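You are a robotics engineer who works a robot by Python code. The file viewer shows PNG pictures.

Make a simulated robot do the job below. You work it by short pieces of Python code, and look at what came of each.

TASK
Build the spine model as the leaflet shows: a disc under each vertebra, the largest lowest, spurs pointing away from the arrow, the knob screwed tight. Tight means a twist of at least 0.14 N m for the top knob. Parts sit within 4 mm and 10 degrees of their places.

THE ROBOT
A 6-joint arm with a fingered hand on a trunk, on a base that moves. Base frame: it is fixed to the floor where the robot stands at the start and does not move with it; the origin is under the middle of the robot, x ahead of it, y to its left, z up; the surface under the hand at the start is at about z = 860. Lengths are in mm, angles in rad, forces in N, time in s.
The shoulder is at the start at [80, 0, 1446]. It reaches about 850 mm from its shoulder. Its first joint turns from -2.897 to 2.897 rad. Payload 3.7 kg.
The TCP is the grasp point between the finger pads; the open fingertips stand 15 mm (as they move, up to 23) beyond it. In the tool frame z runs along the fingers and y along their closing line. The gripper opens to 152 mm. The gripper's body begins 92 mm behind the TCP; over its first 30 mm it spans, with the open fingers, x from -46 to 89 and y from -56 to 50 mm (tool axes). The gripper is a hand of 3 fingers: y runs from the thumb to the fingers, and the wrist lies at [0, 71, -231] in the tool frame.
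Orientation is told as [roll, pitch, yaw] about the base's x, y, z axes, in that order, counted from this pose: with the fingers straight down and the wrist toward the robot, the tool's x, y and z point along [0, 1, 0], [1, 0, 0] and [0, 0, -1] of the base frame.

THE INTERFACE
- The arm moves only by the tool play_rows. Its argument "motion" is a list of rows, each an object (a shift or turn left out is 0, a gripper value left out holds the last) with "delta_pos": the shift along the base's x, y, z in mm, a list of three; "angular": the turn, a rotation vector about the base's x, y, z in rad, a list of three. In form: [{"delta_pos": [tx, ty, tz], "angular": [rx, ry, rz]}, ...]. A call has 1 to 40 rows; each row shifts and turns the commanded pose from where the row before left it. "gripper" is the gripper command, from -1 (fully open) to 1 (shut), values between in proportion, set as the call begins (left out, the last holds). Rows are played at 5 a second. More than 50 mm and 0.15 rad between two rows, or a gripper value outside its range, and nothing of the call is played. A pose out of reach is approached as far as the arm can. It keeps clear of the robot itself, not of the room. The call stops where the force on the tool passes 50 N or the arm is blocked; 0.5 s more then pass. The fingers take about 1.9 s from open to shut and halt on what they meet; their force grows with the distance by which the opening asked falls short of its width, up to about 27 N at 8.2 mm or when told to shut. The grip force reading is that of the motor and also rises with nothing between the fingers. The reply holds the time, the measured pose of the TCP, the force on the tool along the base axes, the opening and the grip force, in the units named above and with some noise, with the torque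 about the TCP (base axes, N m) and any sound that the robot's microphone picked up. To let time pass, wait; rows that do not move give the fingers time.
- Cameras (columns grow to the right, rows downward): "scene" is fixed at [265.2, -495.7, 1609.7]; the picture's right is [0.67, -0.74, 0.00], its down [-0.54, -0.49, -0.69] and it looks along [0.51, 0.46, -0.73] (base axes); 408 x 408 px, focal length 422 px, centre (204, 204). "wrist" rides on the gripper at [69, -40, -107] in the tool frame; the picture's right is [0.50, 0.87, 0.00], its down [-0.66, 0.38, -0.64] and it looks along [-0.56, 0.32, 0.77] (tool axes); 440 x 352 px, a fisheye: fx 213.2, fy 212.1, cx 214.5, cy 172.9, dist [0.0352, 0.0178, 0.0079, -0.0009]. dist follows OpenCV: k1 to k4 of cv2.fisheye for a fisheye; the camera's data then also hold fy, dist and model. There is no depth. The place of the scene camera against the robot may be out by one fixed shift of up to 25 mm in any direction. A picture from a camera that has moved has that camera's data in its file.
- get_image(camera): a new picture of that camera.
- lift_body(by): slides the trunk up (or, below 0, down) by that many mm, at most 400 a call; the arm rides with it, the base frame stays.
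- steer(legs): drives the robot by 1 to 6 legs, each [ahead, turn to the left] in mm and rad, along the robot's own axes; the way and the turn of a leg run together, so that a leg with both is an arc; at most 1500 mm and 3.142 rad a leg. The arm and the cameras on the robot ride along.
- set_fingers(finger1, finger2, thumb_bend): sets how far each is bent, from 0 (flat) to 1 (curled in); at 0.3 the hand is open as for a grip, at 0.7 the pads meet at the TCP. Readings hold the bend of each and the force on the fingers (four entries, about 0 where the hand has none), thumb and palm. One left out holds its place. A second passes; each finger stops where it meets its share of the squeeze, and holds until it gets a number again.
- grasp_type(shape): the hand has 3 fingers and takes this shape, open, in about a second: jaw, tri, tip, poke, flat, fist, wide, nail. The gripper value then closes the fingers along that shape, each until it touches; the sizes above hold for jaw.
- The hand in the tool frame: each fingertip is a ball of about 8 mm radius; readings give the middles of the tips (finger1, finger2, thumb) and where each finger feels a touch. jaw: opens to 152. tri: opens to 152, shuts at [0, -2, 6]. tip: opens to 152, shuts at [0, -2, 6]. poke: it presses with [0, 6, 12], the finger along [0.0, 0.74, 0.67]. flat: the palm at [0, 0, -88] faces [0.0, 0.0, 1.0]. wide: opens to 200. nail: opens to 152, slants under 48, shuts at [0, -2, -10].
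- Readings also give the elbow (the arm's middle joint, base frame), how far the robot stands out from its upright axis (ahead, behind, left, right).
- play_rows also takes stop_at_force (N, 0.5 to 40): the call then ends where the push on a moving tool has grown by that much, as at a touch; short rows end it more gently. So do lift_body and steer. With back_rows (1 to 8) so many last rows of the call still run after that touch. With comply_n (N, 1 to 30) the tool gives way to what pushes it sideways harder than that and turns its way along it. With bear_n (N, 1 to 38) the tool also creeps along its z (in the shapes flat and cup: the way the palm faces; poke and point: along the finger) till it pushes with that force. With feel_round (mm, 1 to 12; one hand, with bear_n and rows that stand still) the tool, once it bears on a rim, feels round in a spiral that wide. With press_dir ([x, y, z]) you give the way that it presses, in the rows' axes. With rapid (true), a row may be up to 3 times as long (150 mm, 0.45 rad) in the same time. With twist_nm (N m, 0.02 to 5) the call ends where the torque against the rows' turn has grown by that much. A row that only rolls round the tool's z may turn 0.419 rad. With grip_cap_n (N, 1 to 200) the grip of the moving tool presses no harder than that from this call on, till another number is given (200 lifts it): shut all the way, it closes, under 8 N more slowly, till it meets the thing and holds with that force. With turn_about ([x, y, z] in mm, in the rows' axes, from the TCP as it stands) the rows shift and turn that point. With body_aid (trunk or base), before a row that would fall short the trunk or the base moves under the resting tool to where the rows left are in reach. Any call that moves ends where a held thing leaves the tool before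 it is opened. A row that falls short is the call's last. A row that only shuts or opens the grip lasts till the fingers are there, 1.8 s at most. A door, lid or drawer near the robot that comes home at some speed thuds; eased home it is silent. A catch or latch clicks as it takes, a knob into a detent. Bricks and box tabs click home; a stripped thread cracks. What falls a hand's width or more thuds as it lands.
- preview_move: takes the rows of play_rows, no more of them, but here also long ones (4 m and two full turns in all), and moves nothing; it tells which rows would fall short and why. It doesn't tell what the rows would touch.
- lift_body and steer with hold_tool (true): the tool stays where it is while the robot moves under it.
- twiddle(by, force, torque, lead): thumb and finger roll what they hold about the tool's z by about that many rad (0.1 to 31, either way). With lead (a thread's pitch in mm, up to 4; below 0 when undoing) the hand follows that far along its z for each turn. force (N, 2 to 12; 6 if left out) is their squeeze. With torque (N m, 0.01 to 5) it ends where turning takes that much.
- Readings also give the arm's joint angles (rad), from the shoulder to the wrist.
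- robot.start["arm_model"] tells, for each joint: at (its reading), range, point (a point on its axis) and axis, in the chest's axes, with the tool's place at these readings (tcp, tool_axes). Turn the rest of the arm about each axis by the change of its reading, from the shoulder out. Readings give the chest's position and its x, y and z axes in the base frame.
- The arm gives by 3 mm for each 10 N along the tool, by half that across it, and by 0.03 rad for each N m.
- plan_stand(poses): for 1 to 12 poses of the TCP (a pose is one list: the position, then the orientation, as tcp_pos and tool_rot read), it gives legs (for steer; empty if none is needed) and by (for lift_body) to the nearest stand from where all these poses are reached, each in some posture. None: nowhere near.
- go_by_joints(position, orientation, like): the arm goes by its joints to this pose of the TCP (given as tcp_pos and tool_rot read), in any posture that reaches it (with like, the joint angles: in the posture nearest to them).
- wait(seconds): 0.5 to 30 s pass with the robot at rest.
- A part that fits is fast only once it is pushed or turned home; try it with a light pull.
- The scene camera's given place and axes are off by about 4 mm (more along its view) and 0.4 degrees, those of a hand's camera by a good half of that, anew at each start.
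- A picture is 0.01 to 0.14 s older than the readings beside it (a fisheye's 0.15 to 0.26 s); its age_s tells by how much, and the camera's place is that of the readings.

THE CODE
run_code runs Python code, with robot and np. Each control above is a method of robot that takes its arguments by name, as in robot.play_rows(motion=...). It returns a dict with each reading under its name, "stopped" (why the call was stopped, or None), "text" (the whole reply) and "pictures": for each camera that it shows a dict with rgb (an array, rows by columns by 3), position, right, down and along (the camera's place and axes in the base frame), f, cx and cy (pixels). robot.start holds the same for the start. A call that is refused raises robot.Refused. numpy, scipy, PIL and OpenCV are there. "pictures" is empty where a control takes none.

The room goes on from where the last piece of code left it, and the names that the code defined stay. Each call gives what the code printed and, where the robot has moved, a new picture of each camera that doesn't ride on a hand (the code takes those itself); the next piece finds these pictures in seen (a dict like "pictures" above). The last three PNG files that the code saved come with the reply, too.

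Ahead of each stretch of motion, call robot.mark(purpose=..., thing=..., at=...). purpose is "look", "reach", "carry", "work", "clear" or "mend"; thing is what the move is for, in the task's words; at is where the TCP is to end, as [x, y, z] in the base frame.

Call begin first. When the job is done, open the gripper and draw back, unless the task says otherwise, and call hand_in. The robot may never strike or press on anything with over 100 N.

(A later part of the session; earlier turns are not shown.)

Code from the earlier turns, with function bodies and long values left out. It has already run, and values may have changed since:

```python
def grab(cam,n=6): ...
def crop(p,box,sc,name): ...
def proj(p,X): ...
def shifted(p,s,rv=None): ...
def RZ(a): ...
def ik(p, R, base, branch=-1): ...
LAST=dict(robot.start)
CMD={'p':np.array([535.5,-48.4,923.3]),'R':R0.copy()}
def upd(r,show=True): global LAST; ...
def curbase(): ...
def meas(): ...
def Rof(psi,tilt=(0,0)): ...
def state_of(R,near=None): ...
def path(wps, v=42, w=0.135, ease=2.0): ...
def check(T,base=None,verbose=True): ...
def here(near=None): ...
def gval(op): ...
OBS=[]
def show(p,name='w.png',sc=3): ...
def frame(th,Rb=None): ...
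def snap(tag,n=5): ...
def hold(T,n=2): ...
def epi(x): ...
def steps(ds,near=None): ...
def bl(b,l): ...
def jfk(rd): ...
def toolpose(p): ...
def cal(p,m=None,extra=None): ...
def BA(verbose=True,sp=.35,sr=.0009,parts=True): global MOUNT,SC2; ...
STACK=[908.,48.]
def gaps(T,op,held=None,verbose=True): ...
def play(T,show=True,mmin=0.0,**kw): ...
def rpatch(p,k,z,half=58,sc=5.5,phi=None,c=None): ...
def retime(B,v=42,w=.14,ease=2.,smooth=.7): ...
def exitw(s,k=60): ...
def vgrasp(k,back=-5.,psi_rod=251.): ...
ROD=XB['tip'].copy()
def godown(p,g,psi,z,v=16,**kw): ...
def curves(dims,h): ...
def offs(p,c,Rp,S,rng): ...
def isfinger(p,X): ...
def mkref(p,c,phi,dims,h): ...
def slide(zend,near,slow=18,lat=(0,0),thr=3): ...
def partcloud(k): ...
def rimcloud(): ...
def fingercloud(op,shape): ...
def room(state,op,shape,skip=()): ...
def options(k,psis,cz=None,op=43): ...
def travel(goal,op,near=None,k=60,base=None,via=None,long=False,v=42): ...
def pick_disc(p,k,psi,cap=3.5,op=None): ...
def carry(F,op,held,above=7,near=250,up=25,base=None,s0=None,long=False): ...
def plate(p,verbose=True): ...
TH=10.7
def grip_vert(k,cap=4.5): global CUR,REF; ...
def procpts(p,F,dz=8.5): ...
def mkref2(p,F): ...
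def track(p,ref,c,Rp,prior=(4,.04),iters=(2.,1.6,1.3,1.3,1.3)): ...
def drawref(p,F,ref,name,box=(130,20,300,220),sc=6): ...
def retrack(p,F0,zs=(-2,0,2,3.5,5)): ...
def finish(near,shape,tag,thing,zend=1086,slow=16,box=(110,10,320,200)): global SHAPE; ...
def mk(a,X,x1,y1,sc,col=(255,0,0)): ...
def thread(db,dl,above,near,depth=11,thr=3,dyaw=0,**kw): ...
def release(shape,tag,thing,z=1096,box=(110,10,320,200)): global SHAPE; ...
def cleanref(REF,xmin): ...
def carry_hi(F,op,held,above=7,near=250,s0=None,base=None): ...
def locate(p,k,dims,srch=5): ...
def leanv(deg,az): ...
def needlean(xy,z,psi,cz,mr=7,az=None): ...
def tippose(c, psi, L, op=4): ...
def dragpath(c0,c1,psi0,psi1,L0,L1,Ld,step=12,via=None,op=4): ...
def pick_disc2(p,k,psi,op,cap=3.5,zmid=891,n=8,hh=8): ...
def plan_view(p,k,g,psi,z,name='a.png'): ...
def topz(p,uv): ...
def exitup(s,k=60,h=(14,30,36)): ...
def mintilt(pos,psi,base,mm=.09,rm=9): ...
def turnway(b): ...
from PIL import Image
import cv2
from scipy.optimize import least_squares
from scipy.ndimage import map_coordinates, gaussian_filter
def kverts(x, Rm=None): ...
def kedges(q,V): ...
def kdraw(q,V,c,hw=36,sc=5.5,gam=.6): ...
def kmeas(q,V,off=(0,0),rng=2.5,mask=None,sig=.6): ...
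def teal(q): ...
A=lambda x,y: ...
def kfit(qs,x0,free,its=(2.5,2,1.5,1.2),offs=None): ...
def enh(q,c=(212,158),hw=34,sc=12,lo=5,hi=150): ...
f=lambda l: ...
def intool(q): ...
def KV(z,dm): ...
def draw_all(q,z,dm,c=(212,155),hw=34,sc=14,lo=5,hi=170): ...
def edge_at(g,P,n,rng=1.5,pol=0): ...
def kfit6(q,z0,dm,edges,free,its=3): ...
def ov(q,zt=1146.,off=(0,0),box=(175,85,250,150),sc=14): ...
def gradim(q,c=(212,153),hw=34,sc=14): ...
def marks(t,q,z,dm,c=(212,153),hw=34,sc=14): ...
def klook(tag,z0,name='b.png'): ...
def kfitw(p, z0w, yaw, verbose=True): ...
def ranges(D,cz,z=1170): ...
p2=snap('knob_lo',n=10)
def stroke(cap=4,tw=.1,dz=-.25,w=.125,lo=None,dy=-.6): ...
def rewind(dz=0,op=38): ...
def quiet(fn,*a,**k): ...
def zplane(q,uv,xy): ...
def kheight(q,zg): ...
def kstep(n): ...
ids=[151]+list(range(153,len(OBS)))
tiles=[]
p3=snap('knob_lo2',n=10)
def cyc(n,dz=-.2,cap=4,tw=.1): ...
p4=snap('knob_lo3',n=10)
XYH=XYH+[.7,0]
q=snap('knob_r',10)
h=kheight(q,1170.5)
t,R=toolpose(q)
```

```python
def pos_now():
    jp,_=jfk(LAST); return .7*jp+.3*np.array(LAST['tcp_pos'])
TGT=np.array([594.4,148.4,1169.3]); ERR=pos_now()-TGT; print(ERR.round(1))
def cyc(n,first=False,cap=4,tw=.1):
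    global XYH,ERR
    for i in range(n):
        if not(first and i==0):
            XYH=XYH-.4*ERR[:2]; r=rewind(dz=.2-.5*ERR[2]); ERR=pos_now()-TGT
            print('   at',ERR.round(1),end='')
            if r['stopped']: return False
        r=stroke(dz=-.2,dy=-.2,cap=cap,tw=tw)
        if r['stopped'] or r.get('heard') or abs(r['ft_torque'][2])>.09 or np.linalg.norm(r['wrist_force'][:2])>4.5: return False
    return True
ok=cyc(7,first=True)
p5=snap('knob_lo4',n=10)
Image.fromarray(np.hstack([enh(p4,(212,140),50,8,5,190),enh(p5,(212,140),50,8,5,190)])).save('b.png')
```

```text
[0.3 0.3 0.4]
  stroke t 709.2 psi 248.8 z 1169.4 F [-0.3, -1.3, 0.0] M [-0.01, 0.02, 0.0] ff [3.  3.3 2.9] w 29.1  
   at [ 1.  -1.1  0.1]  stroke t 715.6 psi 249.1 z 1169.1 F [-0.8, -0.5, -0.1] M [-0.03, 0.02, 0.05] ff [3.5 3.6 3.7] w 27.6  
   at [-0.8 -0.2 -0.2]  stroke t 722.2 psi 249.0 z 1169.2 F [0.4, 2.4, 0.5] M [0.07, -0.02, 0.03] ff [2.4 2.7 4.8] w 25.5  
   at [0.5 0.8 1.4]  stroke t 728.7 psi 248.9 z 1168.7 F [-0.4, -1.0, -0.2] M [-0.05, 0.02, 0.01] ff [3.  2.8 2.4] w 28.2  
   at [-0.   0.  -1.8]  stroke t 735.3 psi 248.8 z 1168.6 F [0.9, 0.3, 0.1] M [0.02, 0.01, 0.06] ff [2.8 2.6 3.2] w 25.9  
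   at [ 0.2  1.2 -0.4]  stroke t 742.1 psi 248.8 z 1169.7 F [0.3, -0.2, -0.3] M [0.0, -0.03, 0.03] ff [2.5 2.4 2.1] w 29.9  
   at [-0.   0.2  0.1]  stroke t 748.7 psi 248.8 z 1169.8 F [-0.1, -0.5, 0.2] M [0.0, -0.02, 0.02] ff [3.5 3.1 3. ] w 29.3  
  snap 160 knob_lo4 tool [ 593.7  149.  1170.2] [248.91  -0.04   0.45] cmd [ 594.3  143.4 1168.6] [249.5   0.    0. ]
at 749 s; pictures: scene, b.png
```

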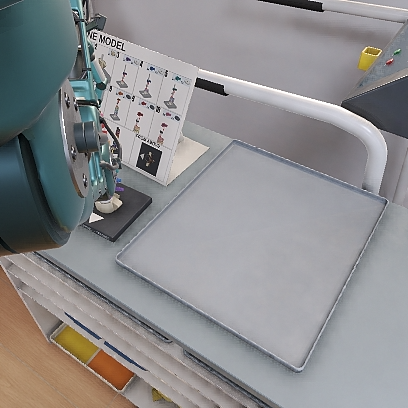

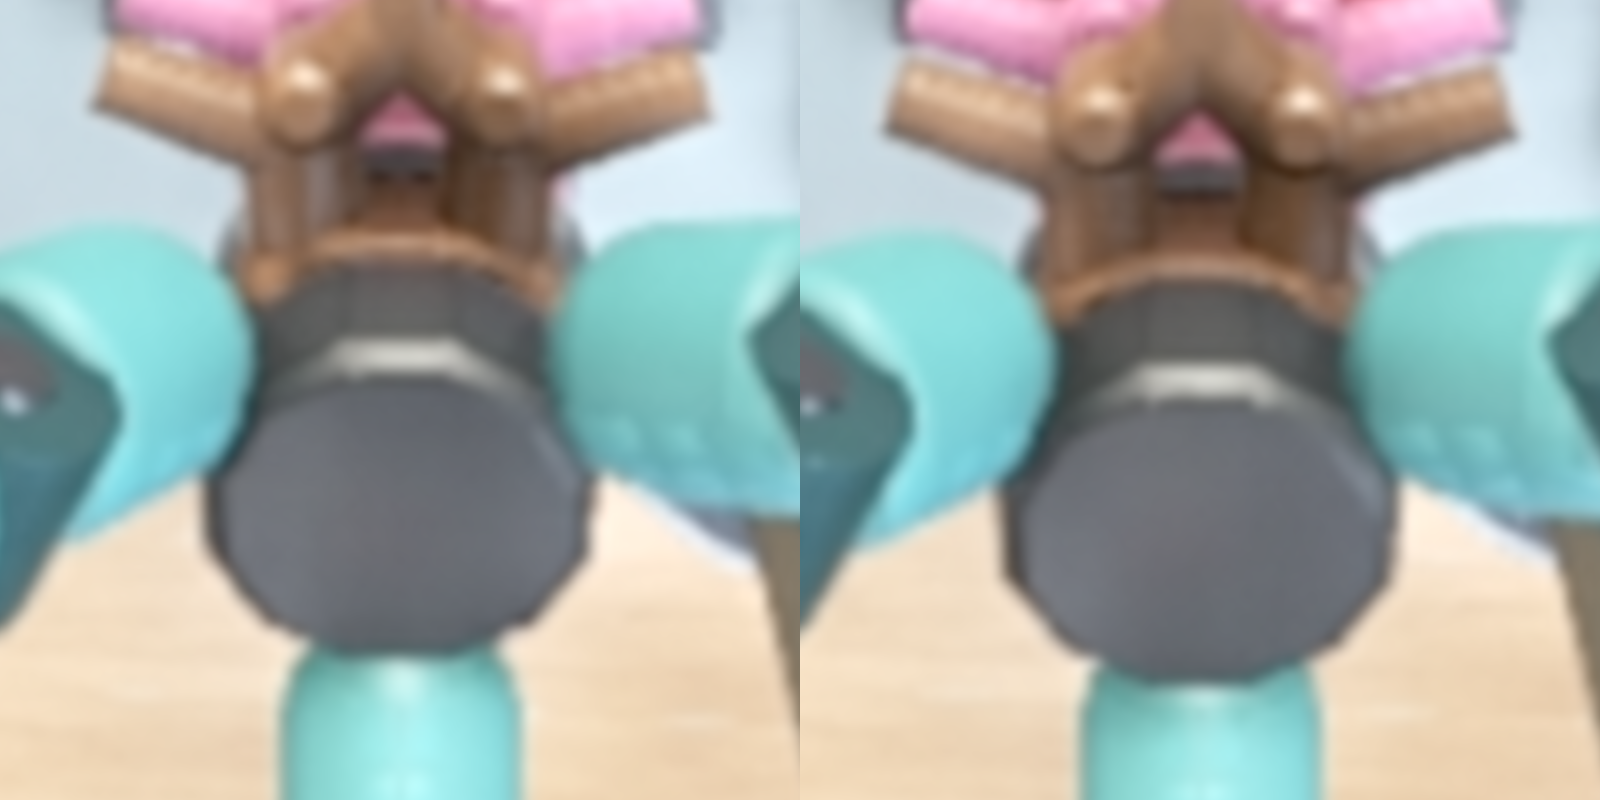

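```python
import matplotlib
matplotlib.use('Agg')
```

```text
Traceback (most recent call last):
  File "code240", line 1, in <module>
    import matplotlib
ModuleNotFoundError: No module named 'matplotlib'
at 749 s; pictures: none, as the robot has not moved
```

```python
def rel_height(q,ref,yaws=(5,15,25)):
    # camera shift from brown (template of ref mapped through a plane at z=1143), then knob fit
    gA=np.asarray(ref['rgb'],float); gB=np.asarray(q['rgb'],float)
    Mb=frame(TH)[:2,:2]; pts=[]
    for bk in np.arange(15,52,.7):
        for lf in np.arange(-28,28.1,.7): pts.append([*(ROD[:2]+Mb@[bk,lf]),1143.])
    pts=np.array(pts); ua=proj(ref,pts); sa=lambda g,u:np.stack([map_coordinates(g[...,c_],[u[:,1],u[:,0]],order=1) for c_ in range(3)],-1)
    gA=gaussian_filter(gA,(.5,.5,0)); gB=gaussian_filter(gB,(.5,.5,0)); A_=sa(gA,ua)
    br=(A_[:,0]>A_[:,1]+12)&(A_[:,1]>A_[:,2]+8); pts=pts[br]; A_=A_[br]; c0=pts.mean(0)
    def f(o): return (sa(gB,proj(q,c0+(pts-c0)@RZ(o[4]).T+o[:3]))*o[3]-A_).ravel()
    o=least_squares(f,[0,0,0,1,0.],loss='soft_l1',f_scale=5,diff_step=None,x_scale=[1,1,1,.05,.02]).x
    return o
for i in (152,157,158,160):
    q=cal(OBS[i]); o=rel_height(q,p2); h=kheight(q,1171.5)
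    zk_=zplane(q,proj(q,h[3]),np.array([594.6,148.3])+o[:2])
    print(i,'brown off',o.round(2),'knob fit',h[3].round(1),'yaw %.1f'%h[2],'top rel %.2f'%(zk_-o[2]),'fit rel',(h[3]-o[:3]).round(1))
tl=[]
for i in (152,157,158,160):
    tl.append(enh(cal(OBS[i]),(212,130),20,22,5,150))
Image.fromarray(np.vstack([np.hstack(tl[:2]),np.hstack(tl[2:])])).save('a.png')
```

```text
152 brown off [0. 0. 0. 1. 0.] knob fit [ 596.1  149.  1174.4] yaw 17.9 top rel 1172.29 fit rel [ 596.1  149.  1174.4]
157 brown off [-0.78  0.2  -0.06  0.97  0.  ] knob fit [ 598.4  149.4 1177.1] yaw 15.7 top rel 1170.63 fit rel [ 599.2  149.2 1177.1]
158 brown off [-1.23 -0.92 -0.42  0.95 -0.03] knob fit [ 596.1  149.2 1174.1] yaw 18.5 top rel 1170.39 fit rel [ 597.3  150.1 1174.5]
160 brown off [-0.21 -0.41  1.86  0.97 -0.03] knob fit [ 595.7  149.3 1173. ] yaw 23.4 top rel 1169.21 fit rel [ 595.9  149.8 1171.2]
at 749 s; pictures: a.png
```

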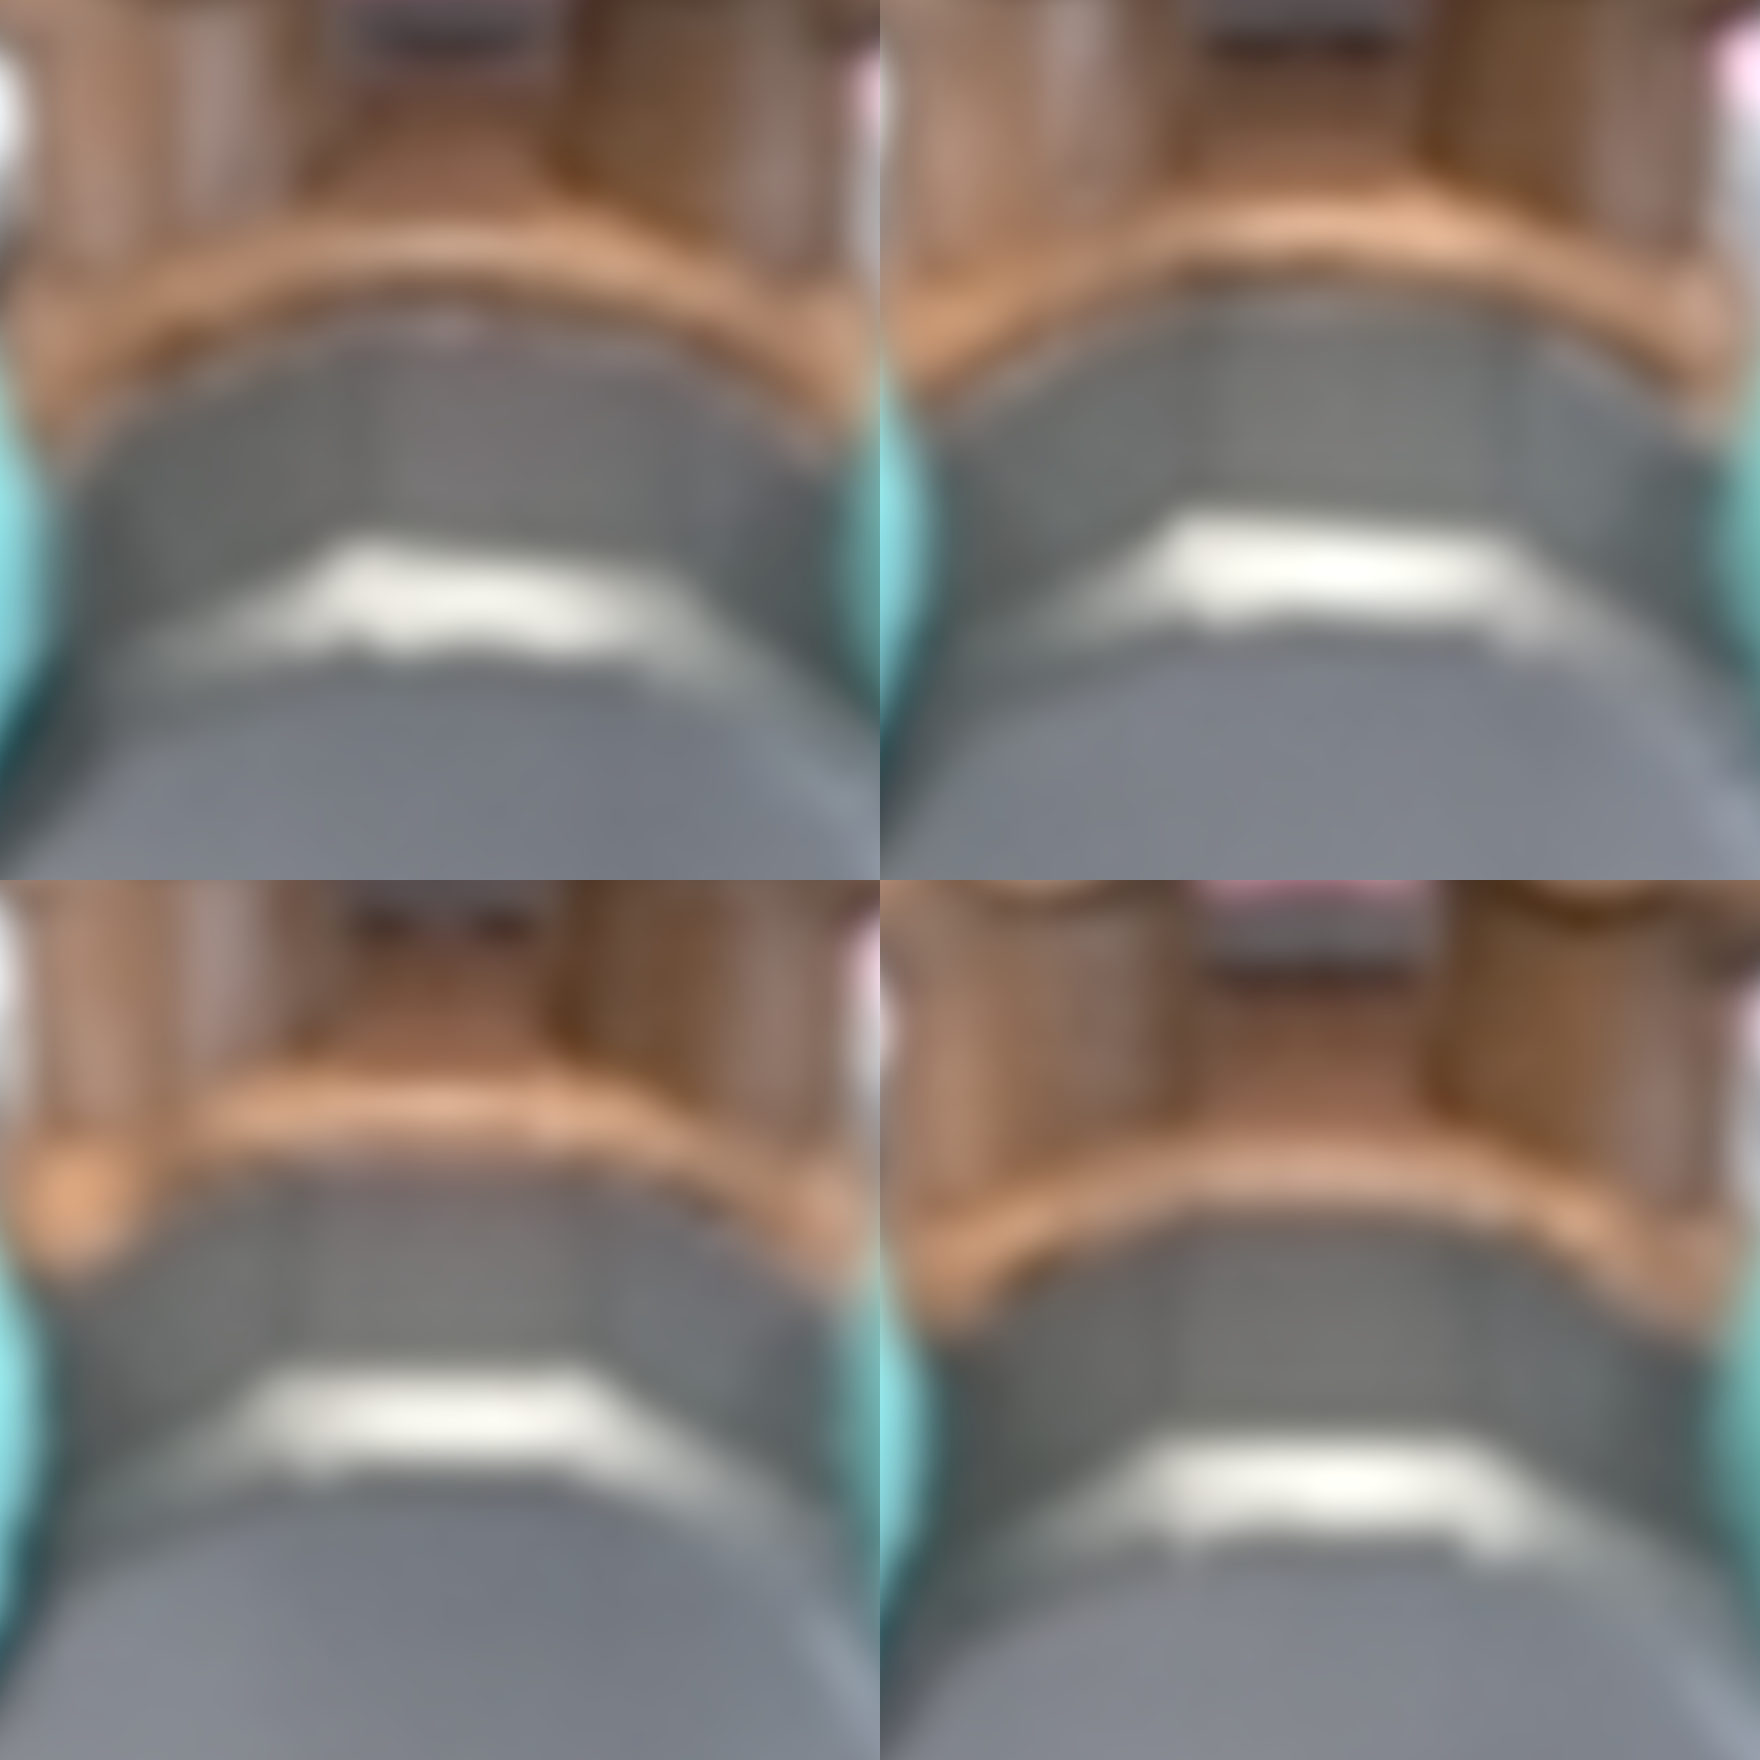

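```python
TGT[2]=1168.6; ERR=ERR+[0,0,.7]
ok=cyc(4,cap=8,tw=.12)
print(LAST['text'])
p6=snap('knob_lo5',n=10)
Image.fromarray(np.hstack([enh(p5,(212,140),50,8,5,190),enh(p6,(212,140),50,8,5,190)])).save('b.png')
```

```text
at [0.4 0.9 2. ]  stroke t 755.2 psi 248.8 z 1168.9 F [-0.5, -1.5, 0.5] M [0.01, -0.02, 0.0] ff [5.2 5.  3.9] w 28.8  
   at [0.4 1.1 1.4]  stroke t 761.6 psi 248.6 z 1168.3 F [-1.5, 0.8, 0.1] M [0.05, 0.03, 0.07] ff [6.9 7.5 8.1] w 26.2  
   at [ 0.1 -0.4  0.2]  stroke t 767.0 psi 298.0 z 1168.8 F [0.9, -0.2, -0.1] M [-0.01, -0.01, 0.03] ff [7.8 7.7 8.1] w 25.5  stopped in row 5: the torque grew by the amount asked; the commanded pose is now the measured one
t: 767.0
tcp_pos: [595.1, 148.6, 1168.8]
tool_rot: [-0.006, 0.0, -1.082]
wrist_force: [0.9, -0.2, -0.1]
ft_torque: [-0.01, -0.01, 0.03]
grip_width: 25.5
gripper_force: 8.2
shape: tip
bend: [0.63, 0.63, 0.63]
finger forces: [7.8, 7.7, 0.0, 0.1, 8.1, 0.1]
fingertips: [[17.7, 10.5, 5.8], [-19.3, 11.2, 5.7], [0.6, -21.1, 6.1]]
touch: [[12.4, 7.8, 6.6], [-14.4, 7.7, 5.9], [0.2, -14.4, 6.1]]
joint angles: [-0.696, 0.827, 0.0, 1.37, 0.681, -1.848, 2.232]
elbow: [473.4, -88.9, 1276.6]
joints allow a turn about the tool's z of: [0.873, -0.349]
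trunk travel left (down, up): [-839.0, 1.0]
robot x, y, heading: [206.2, -299.1, 0.141]
stands out: [527.0, 268.0, 479.0, 304.0]
chest position: [209.5, -302.1, 1478.8]
chest axes: [[0.9901, 0.1402, -0.0001], [-0.1402, 0.9901, -0.0001], [0.0001, 0.0001, 1.0]]
stopped in row 5: the torque grew by the amount asked; the commanded pose is now the measured one
  snap 161 knob_lo5 tool [ 594.7  148.2 1168.2] [298.01  -0.11   0.28] cmd [ 594.   146.3 1170.3] [290.45   0.     0.  ]
at 767 s; pictures: scene, b.png
```

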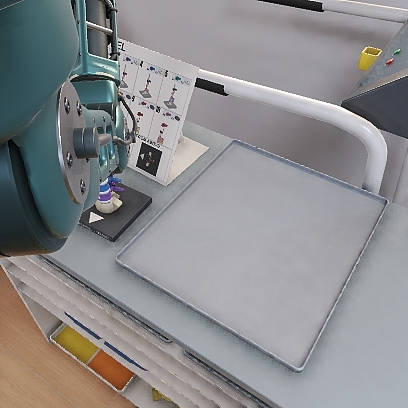

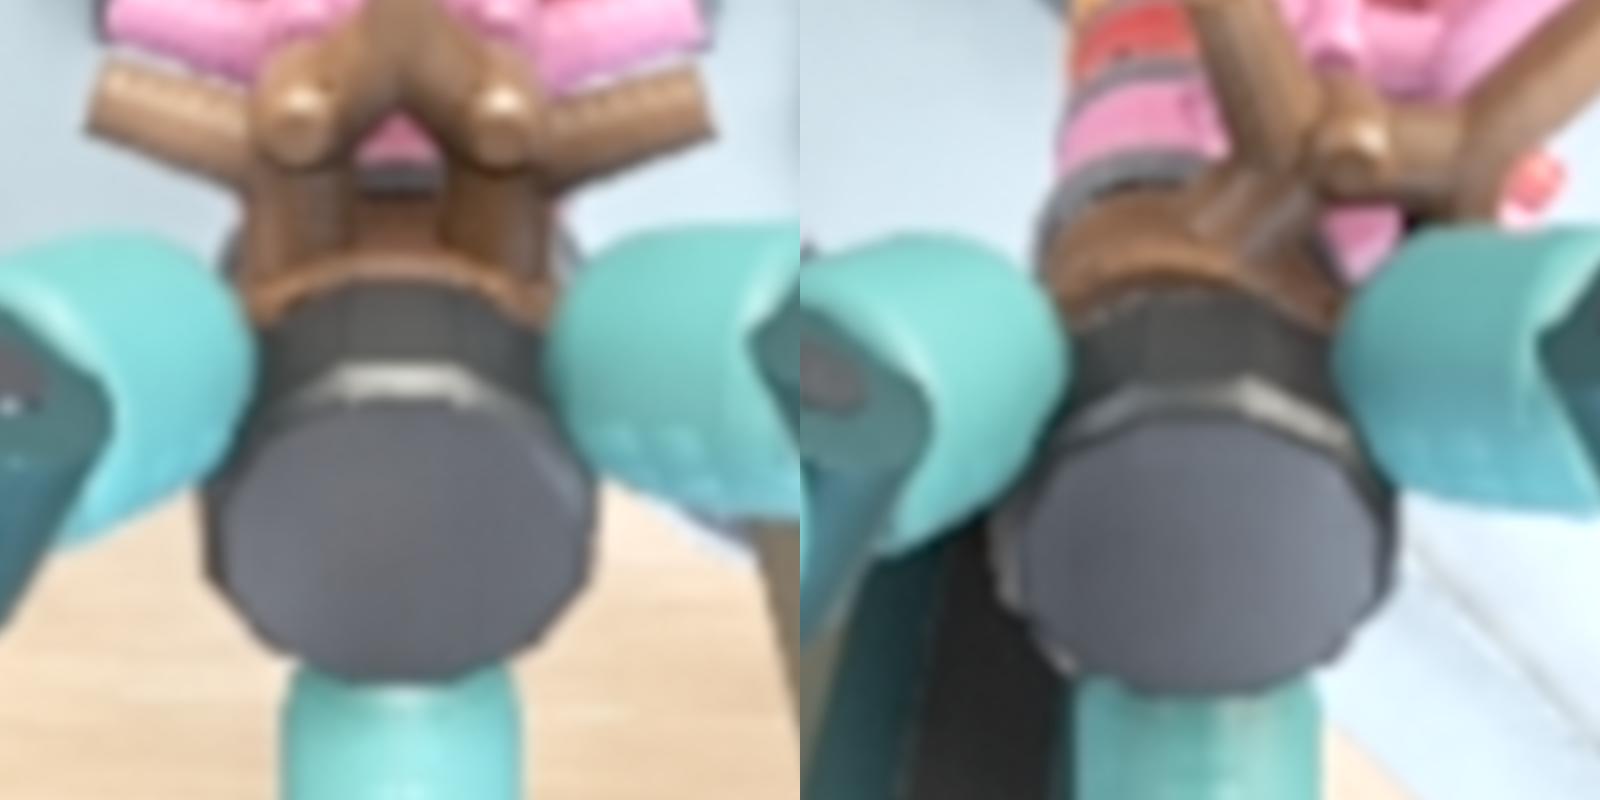

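```python
CMD['p']=np.array([594.7,148.2,1168.2]); CMD['R']=Rof(298.)
robot.mark(purpose='work',thing='knob',at=[594.5,148.3,1168.2])
for k in range(8):
    T=hold(steps([[0,0,0,-1.7]]*3,290),1)
    r=play(T,show=False,grip_cap_n=10,twist_nm=.25)
    print('psi %.1f'%state_of(meas()[1],290)[0],'F',r['wrist_force'],'M',r['ft_torque'],'ff',np.array(r['finger forces'])[[0,1,4]],r['fingertips'],r.get('heard') or '',r['stopped'] or '')
    if r['stopped'] or r.get('heard') or r['ft_torque'][2]>=.17 or np.linalg.norm(r['wrist_force'][:2])>5: break
p7=snap('knob_snug',n=10)
Image.fromarray(np.hstack([enh(p6,(212,140),50,8,5,190),enh(p7,(212,140),50,8,5,190)])).save('b.png')
```

```text
psi 293.3 F [2.2, 0.8, 0.5] M [0.02, 0.01, 0.21] ff [10.5  9.  10.4] [[18.1, 10.4, 6.3], [-17.3, 10.2, 6.1], [0.6, -21.1, 6.1]]  
  snap 162 knob_snug tool [ 594.4  148.9 1168.2] [293.3   -0.01   0.3 ] cmd [ 594.7  148.2 1168.2] [292.9   0.    0. ]
at 768 s; pictures: scene, b.png
```

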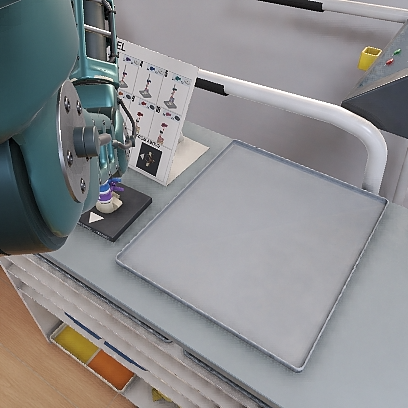

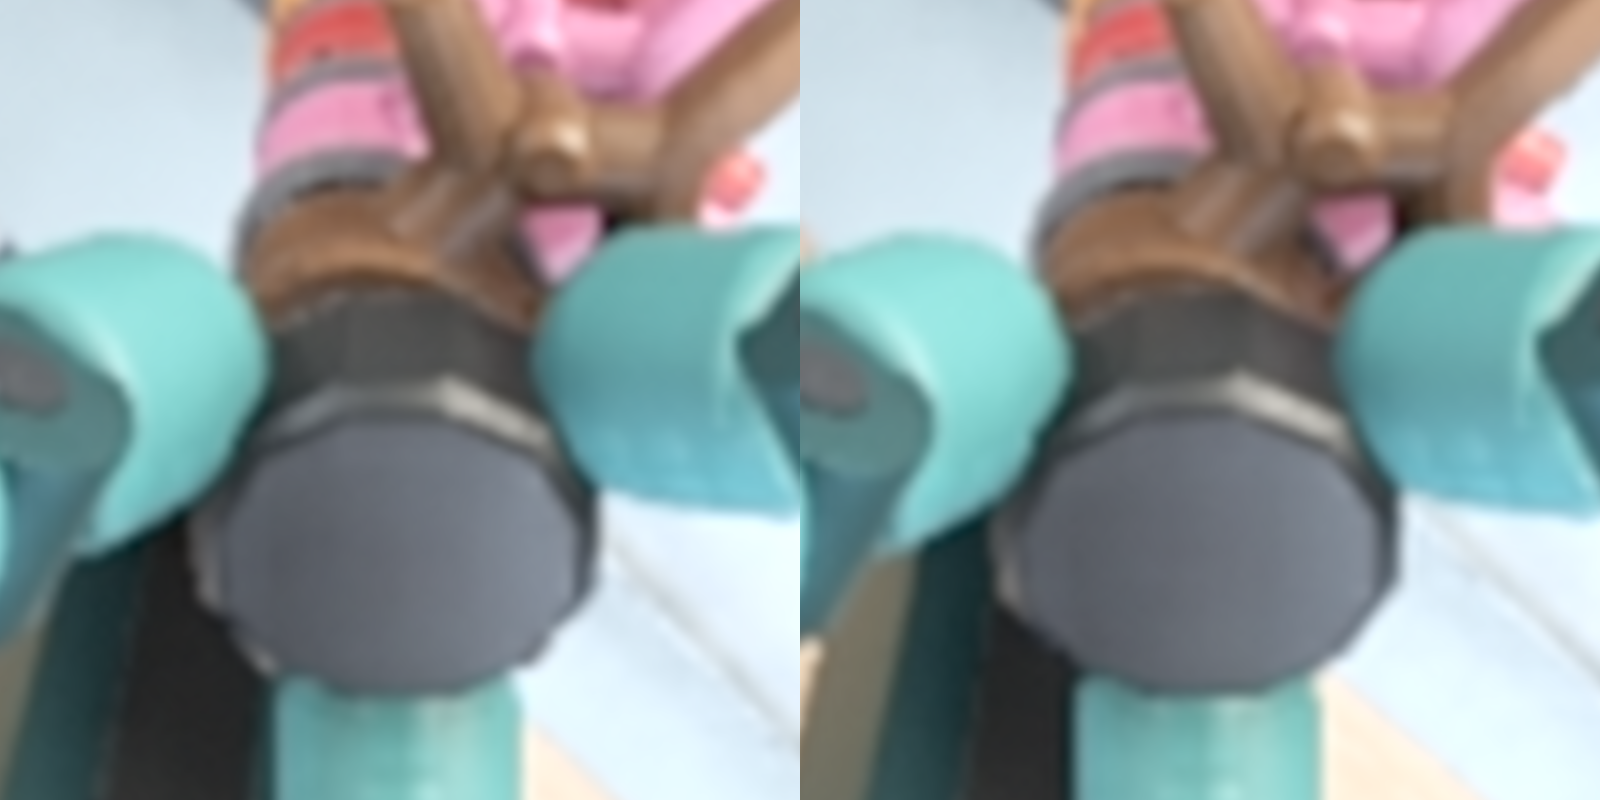

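```python
for k in range(2):
    r=upd(robot.wait(seconds=.5),False); print(r['ft_torque'],r['mean force'],r['touch'],r.get('heard'))
print([l for l in r['text'].split('\n') if 'torque' in l])
```

```text
[0.04, -0.02, 0.22] [1.74, 0.84, 0.31] [[12.9, 7.9, 6.3], [-14.3, 7.2, 6.0], [-0.4, -15.6, 6.3]] None
[0.04, 0.0, 0.2] [2.1, 1.5, 0.11] [[13.6, 7.2, 6.6], [-14.4, 7.7, 6.6], [0.6, -16.3, 6.6]] None
['ft_torque: [0.04, 0.0, 0.2]']
at 769 s; pictures: scene
```

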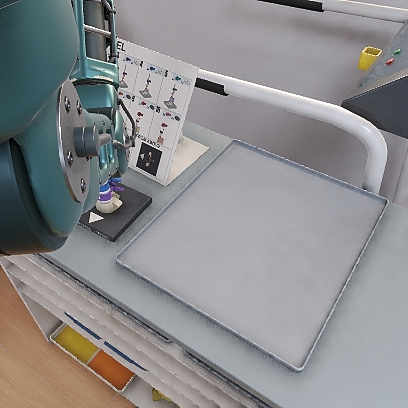

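```python
STACK[0]=1171
s=here(290); top=s+[0,0,36,0,0,0]
T1=np.vstack([s,path([s,top],v=14,ease=1.5)])
goal=np.array([720,10,1205,256,0,0.])
T2=path([top,[*(top[:2]+(goal[:2]-top[:2])*.35),1214,281,0,0],goal],v=36,w=.13,ease=2); check(T1); check(T2); g=gaps(T2,150); assert min(g)>8
robot.mark(purpose='clear',thing='knob',at=goal[:3].tolist())
r=play(T1,gripper=gval(44),grip_cap_n=200); print(r.get('heard'),r['ft_torque']); assert r['stopped'] is None
r=play(hold(T2,2),gripper=-1); print(r.get('heard'))
pf=snap('final',n=16); show(pf,'a.png',3)
uv=proj(pf,np.r_[ROD[:2],1060]); print(uv)
crop(pf,(int(uv[0])-70,int(uv[1])-90,int(uv[0])+70,int(uv[1])+100),7,'b.png')
```

```text
rows 6 joint margin 0.118 reach margin 101.1 max step 0.02 q end [-0.7   0.87  0.    1.44  0.66 -1.89  2.36] elbow end [ 477.  -79. 1284.] min elbow z 1268
rows 8 joint margin 0.096 reach margin 105.5 max step 0.06 q end [-0.37  0.8   0.    1.59  0.51 -1.84  2.6 ] elbow end [ 525. -158. 1268.] min elbow z 1268
   gaps: rod 52 stack 23 leaflet 173
t 771.3 tcp [593.2, 148.8, 1204.9] F [-1.1, 0.1, -0.6] w 44.3 gf 0.0 ff [0.0, 0.1, 0.0] chest z 1478.8 STOP: None
None [0.02, 0.01, 0.0]
t 773.5 tcp [720.6, 10.7, 1203.6] F [-0.22, -0.08, 0.1] w 152.1 gf 0.1 ff [0.0, 0.0, 0.0] chest z 1478.8 STOP: None
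None
  snap 163 final tool [ 720.1   10.  1204.5] [255.9    0.09   0.18] cmd [ 720.   10. 1205.] [256.   0.   0.]
[101.92761649 146.97904926]
at 774 s; pictures: scene, a.png, b.png
```

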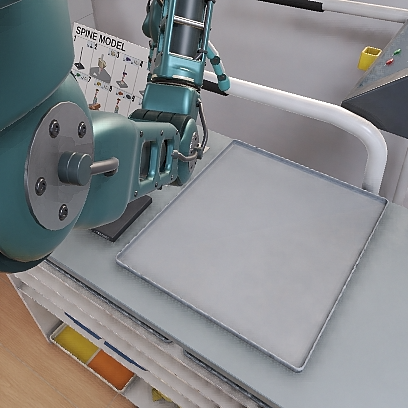

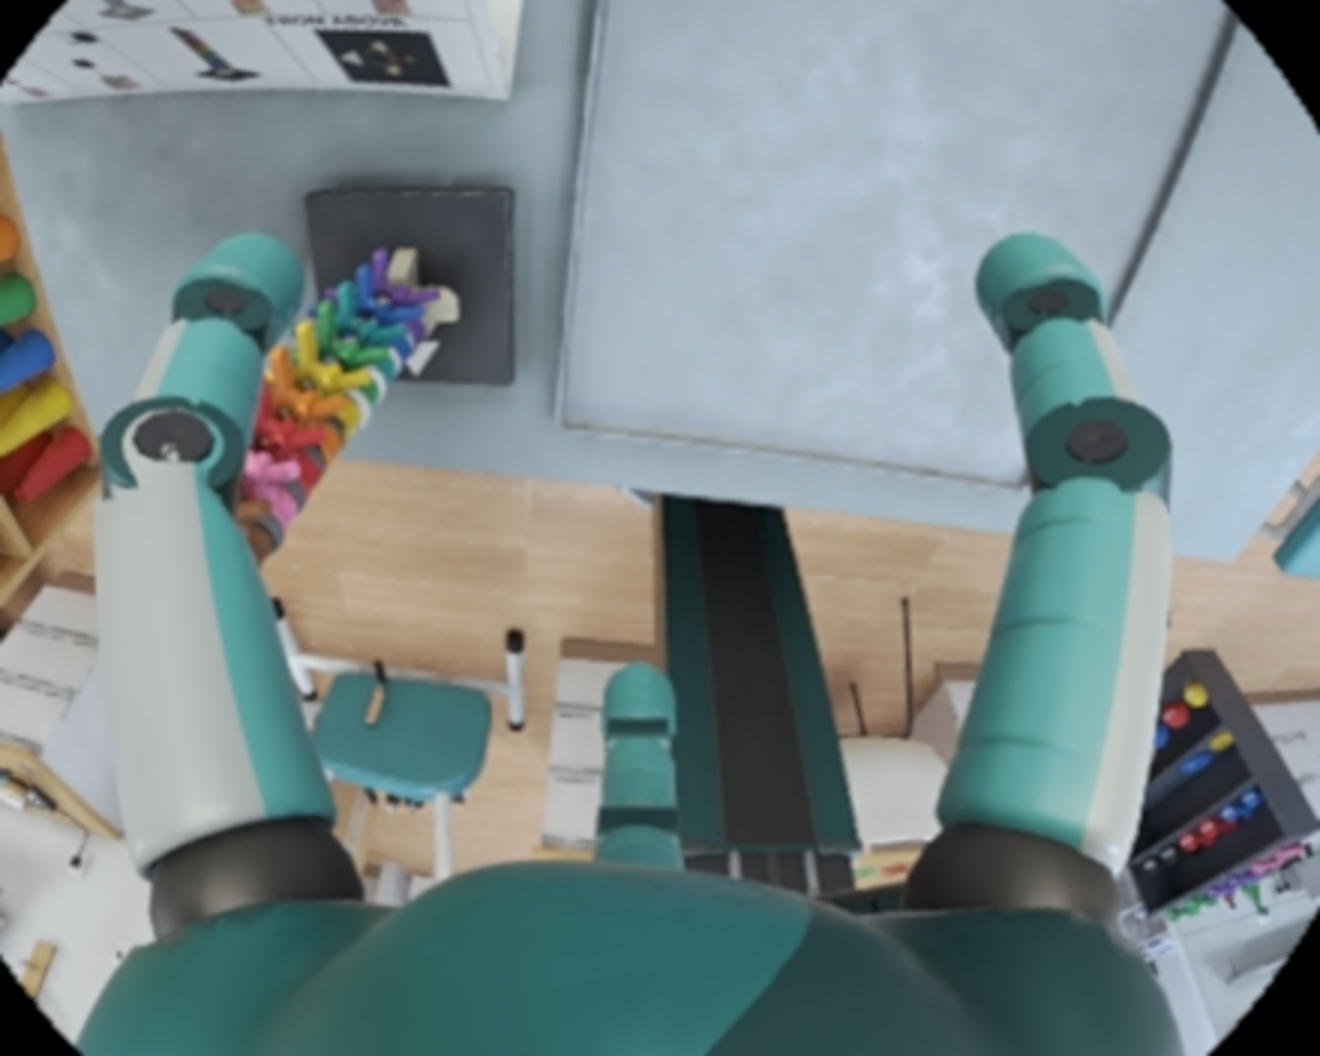

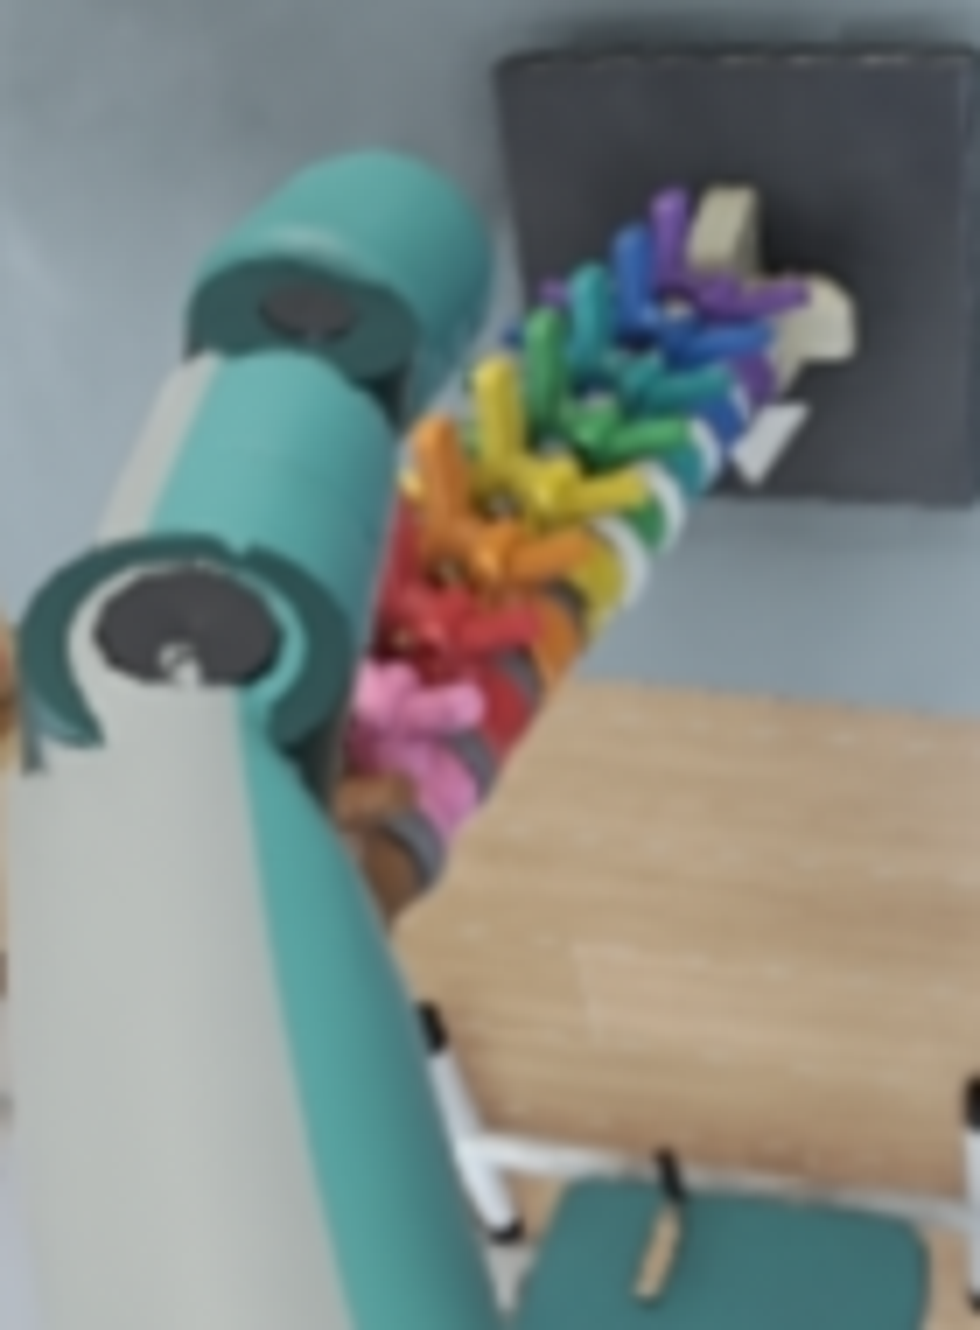

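```python
sc_=shifted(grab('scene',8),SC2[:3],SC2[3:]); print(proj(sc_,np.r_[ROD[:2],1169]),proj(pf,np.r_[ROD[:2],1160]))
crop(sc_,(60,70,160,170),9,'a.png')
try: plate(pf)
except Exception as e: print('plate',e)
qt=intool(pf)
for g in ([720,10,1205,248],[740,50,1205,250],[750,70,1205,250],[760,90,1205,250],[770,60,1205,246],[790,60,1190,244],[800,60,1170,242]):
    R=Rof(g[3]); f=lambda z:proj(qt,R.T@(np.r_[ROD[:2],z]-g[:3])).round(0)
    cam=np.array(g[:3])+R@qt['position']; el=np.degrees(np.arctan2(cam[2]-1152,np.linalg.norm(cam[:2]-ROD[:2])))
    o=ik(g[:3],R,curbase()); print(g,f(1169),f(1148),f(900),'el %.0f'%el,'m %.2f r %.0f'%(o[1],o[2]),np.round(gaps(np.array([[*g,0,0]]*2,float),152,verbose=False)))
```

```text
[ 78.16738108 102.44993712] [ 70.77378901 194.3600124 ]
   plate back 0.93 left 0.49 turn -0.04 grow -0.39 [14, 17, 10, 28]
[720, 10, 1205, 248] [ 84. 213.] [ 90. 200.] [141. 115.] el 33 m 0.20 r 138 [148.  93. 164.]
[740, 50, 1205, 250] [113. 225.] [118. 212.] [157. 123.] el 34 m 0.32 r 98 [122.  67. 143.]
[750, 70, 1205, 250] [129. 232.] [133. 219.] [165. 128.] el 33 m 0.35 r 79 [112.  57. 133.]
[760, 90, 1205, 250] [145. 239.] [148. 226.] [174. 133.] el 33 m 0.36 r 59 [104.  50. 123.]
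[770, 60, 1205, 246] [133. 243.] [137. 230.] [166. 138.] el 31 m 0.33 r 71 [127.  71. 114.]
[790, 60, 1190, 244] [139. 261.] [142. 248.] [168. 150.] el 27 m 0.35 r 54 [132.  78.  87.]
[800, 60, 1170, 242] [143. 278.] [146. 265.] [170. 160.] el 23 m 0.35 r 44 [132.  76.  65.]
at 774 s; pictures: a.png
```

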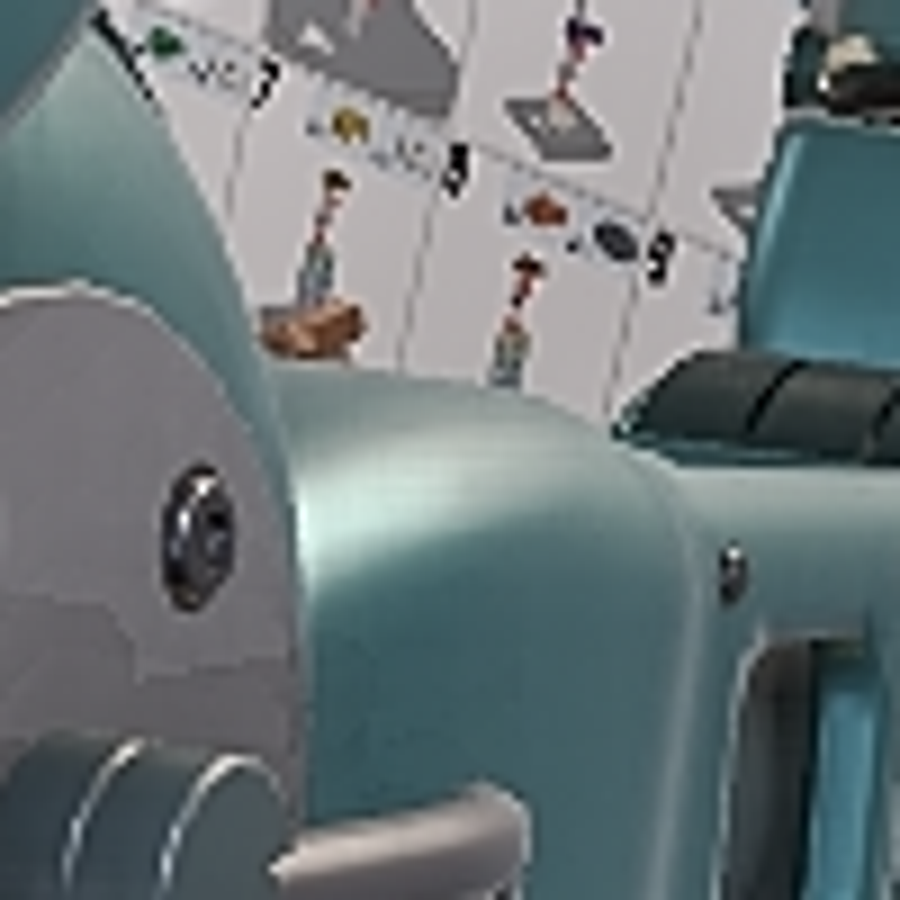

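```python
goal=np.array([790,62,1192,244,0,0.]); robot.mark(purpose='look',thing='knob',at=goal[:3].tolist())
T=path([here(250),goal],v=30,w=.1,ease=1.5); check(T); g=gaps(T,152); assert min(g)>40
r=play(hold(T,2))
pf=snap('final2',n=24); uv=proj(pf,np.r_[ROD[:2],1060]); print(uv)
box=(int(uv[0])-50,int(uv[1])-85,int(uv[0])+60,int(uv[1])+90)
crop(pf,box,8,'a.png')
uk=np.round(proj(pf,np.r_[ROD[:2],1152])); t_=enh(pf,uk,30,15,5,210)
for z,col in ((1148.3,(255,0,0)),(1169,(0,255,0))):
    for an in np.linspace(0,6.283,24,endpoint=False):
        rr=(12.1,15.7) if z<1150 else (13.5,13.5)
        w=(proj(pf,np.r_[ROD[:2]+bl(rr[0]*np.cos(an),rr[1]*np.sin(an)),z])-uk+30)*15; cv2.circle(t_,(int(w[0]),int(w[1])),2,col,-1)
Image.fromarray(t_).save('b.png')
```

```text
rows 5 joint margin 0.172 reach margin 52.7 max step 0.15 q end [-0.41  1.    0.    1.08  0.35 -1.47  2.65] elbow end [ 550. -130. 1324.] min elbow z 1268
   gaps: rod 132 stack 77 leaflet 88
t 775.0 tcp [789.3, 62.6, 1193.6] F [0.08, -0.31, -0.16] w 152.1 gf 0.0 ff [0.0, 0.1, 0.1] chest z 1478.8 STOP: None
  snap 164 final2 tool [ 789.6   62.  1193.1] [243.93  -0.06   0.06] cmd [ 790.   62. 1192.] [244.   0.   0.]
[154.48056656 201.72471818]
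at 775 s; pictures: scene, a.png, b.png
```

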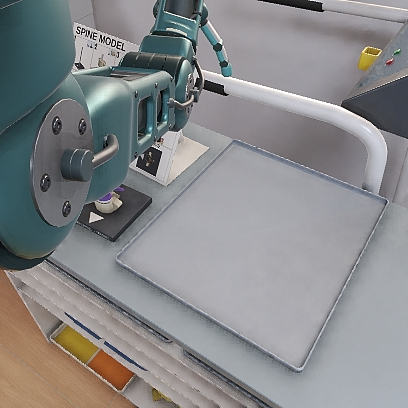

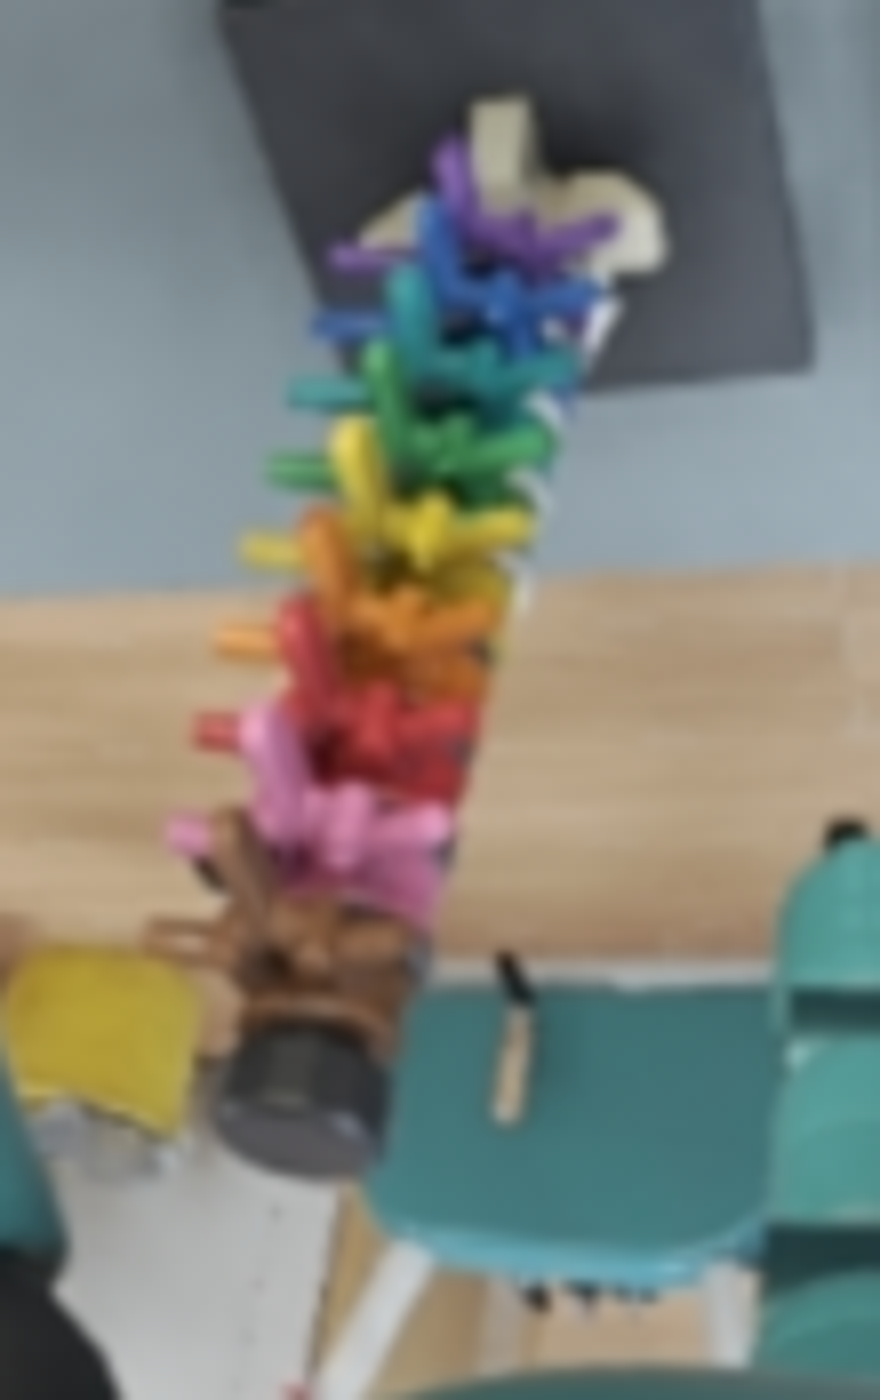

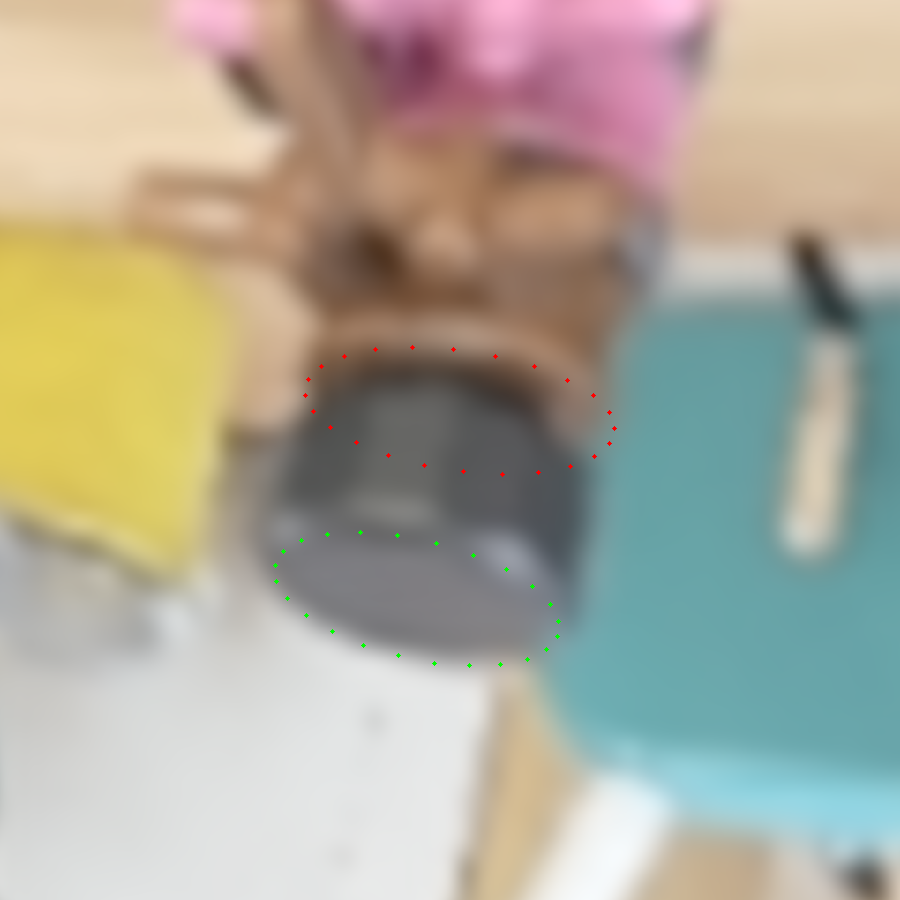

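```python
a_=enh(pf,uk,22,20,5,190); g_=gradim(pf,uk,22,20)
def ring(t,r_,z,col):
    for an in np.linspace(0,6.283,36,endpoint=False):
        w=(proj(pf,np.r_[ROD[:2]+bl(r_[0]*np.cos(an),r_[1]*np.sin(an)),z])-uk+22)*20; cv2.circle(t,(int(w[0]),int(w[1])),2,col,-1)
for r_,z,col in (((13.5,13.5),1168.4,(0,255,0)),((15.3,15.3),1153.6,(255,160,0)),((12.1,15.7),1147.5,(255,0,0))): ring(g_,r_,z,col)
Image.fromarray(np.hstack([a_,g_])).save('a.png')
Image.fromarray(np.hstack([enh(OBS[163],(40,20),28,14,20,230),enh(OBS[163],(70,18),28,14,20,230)])).save('b.png')
```

```text
at 775 s; pictures: a.png, b.png
```

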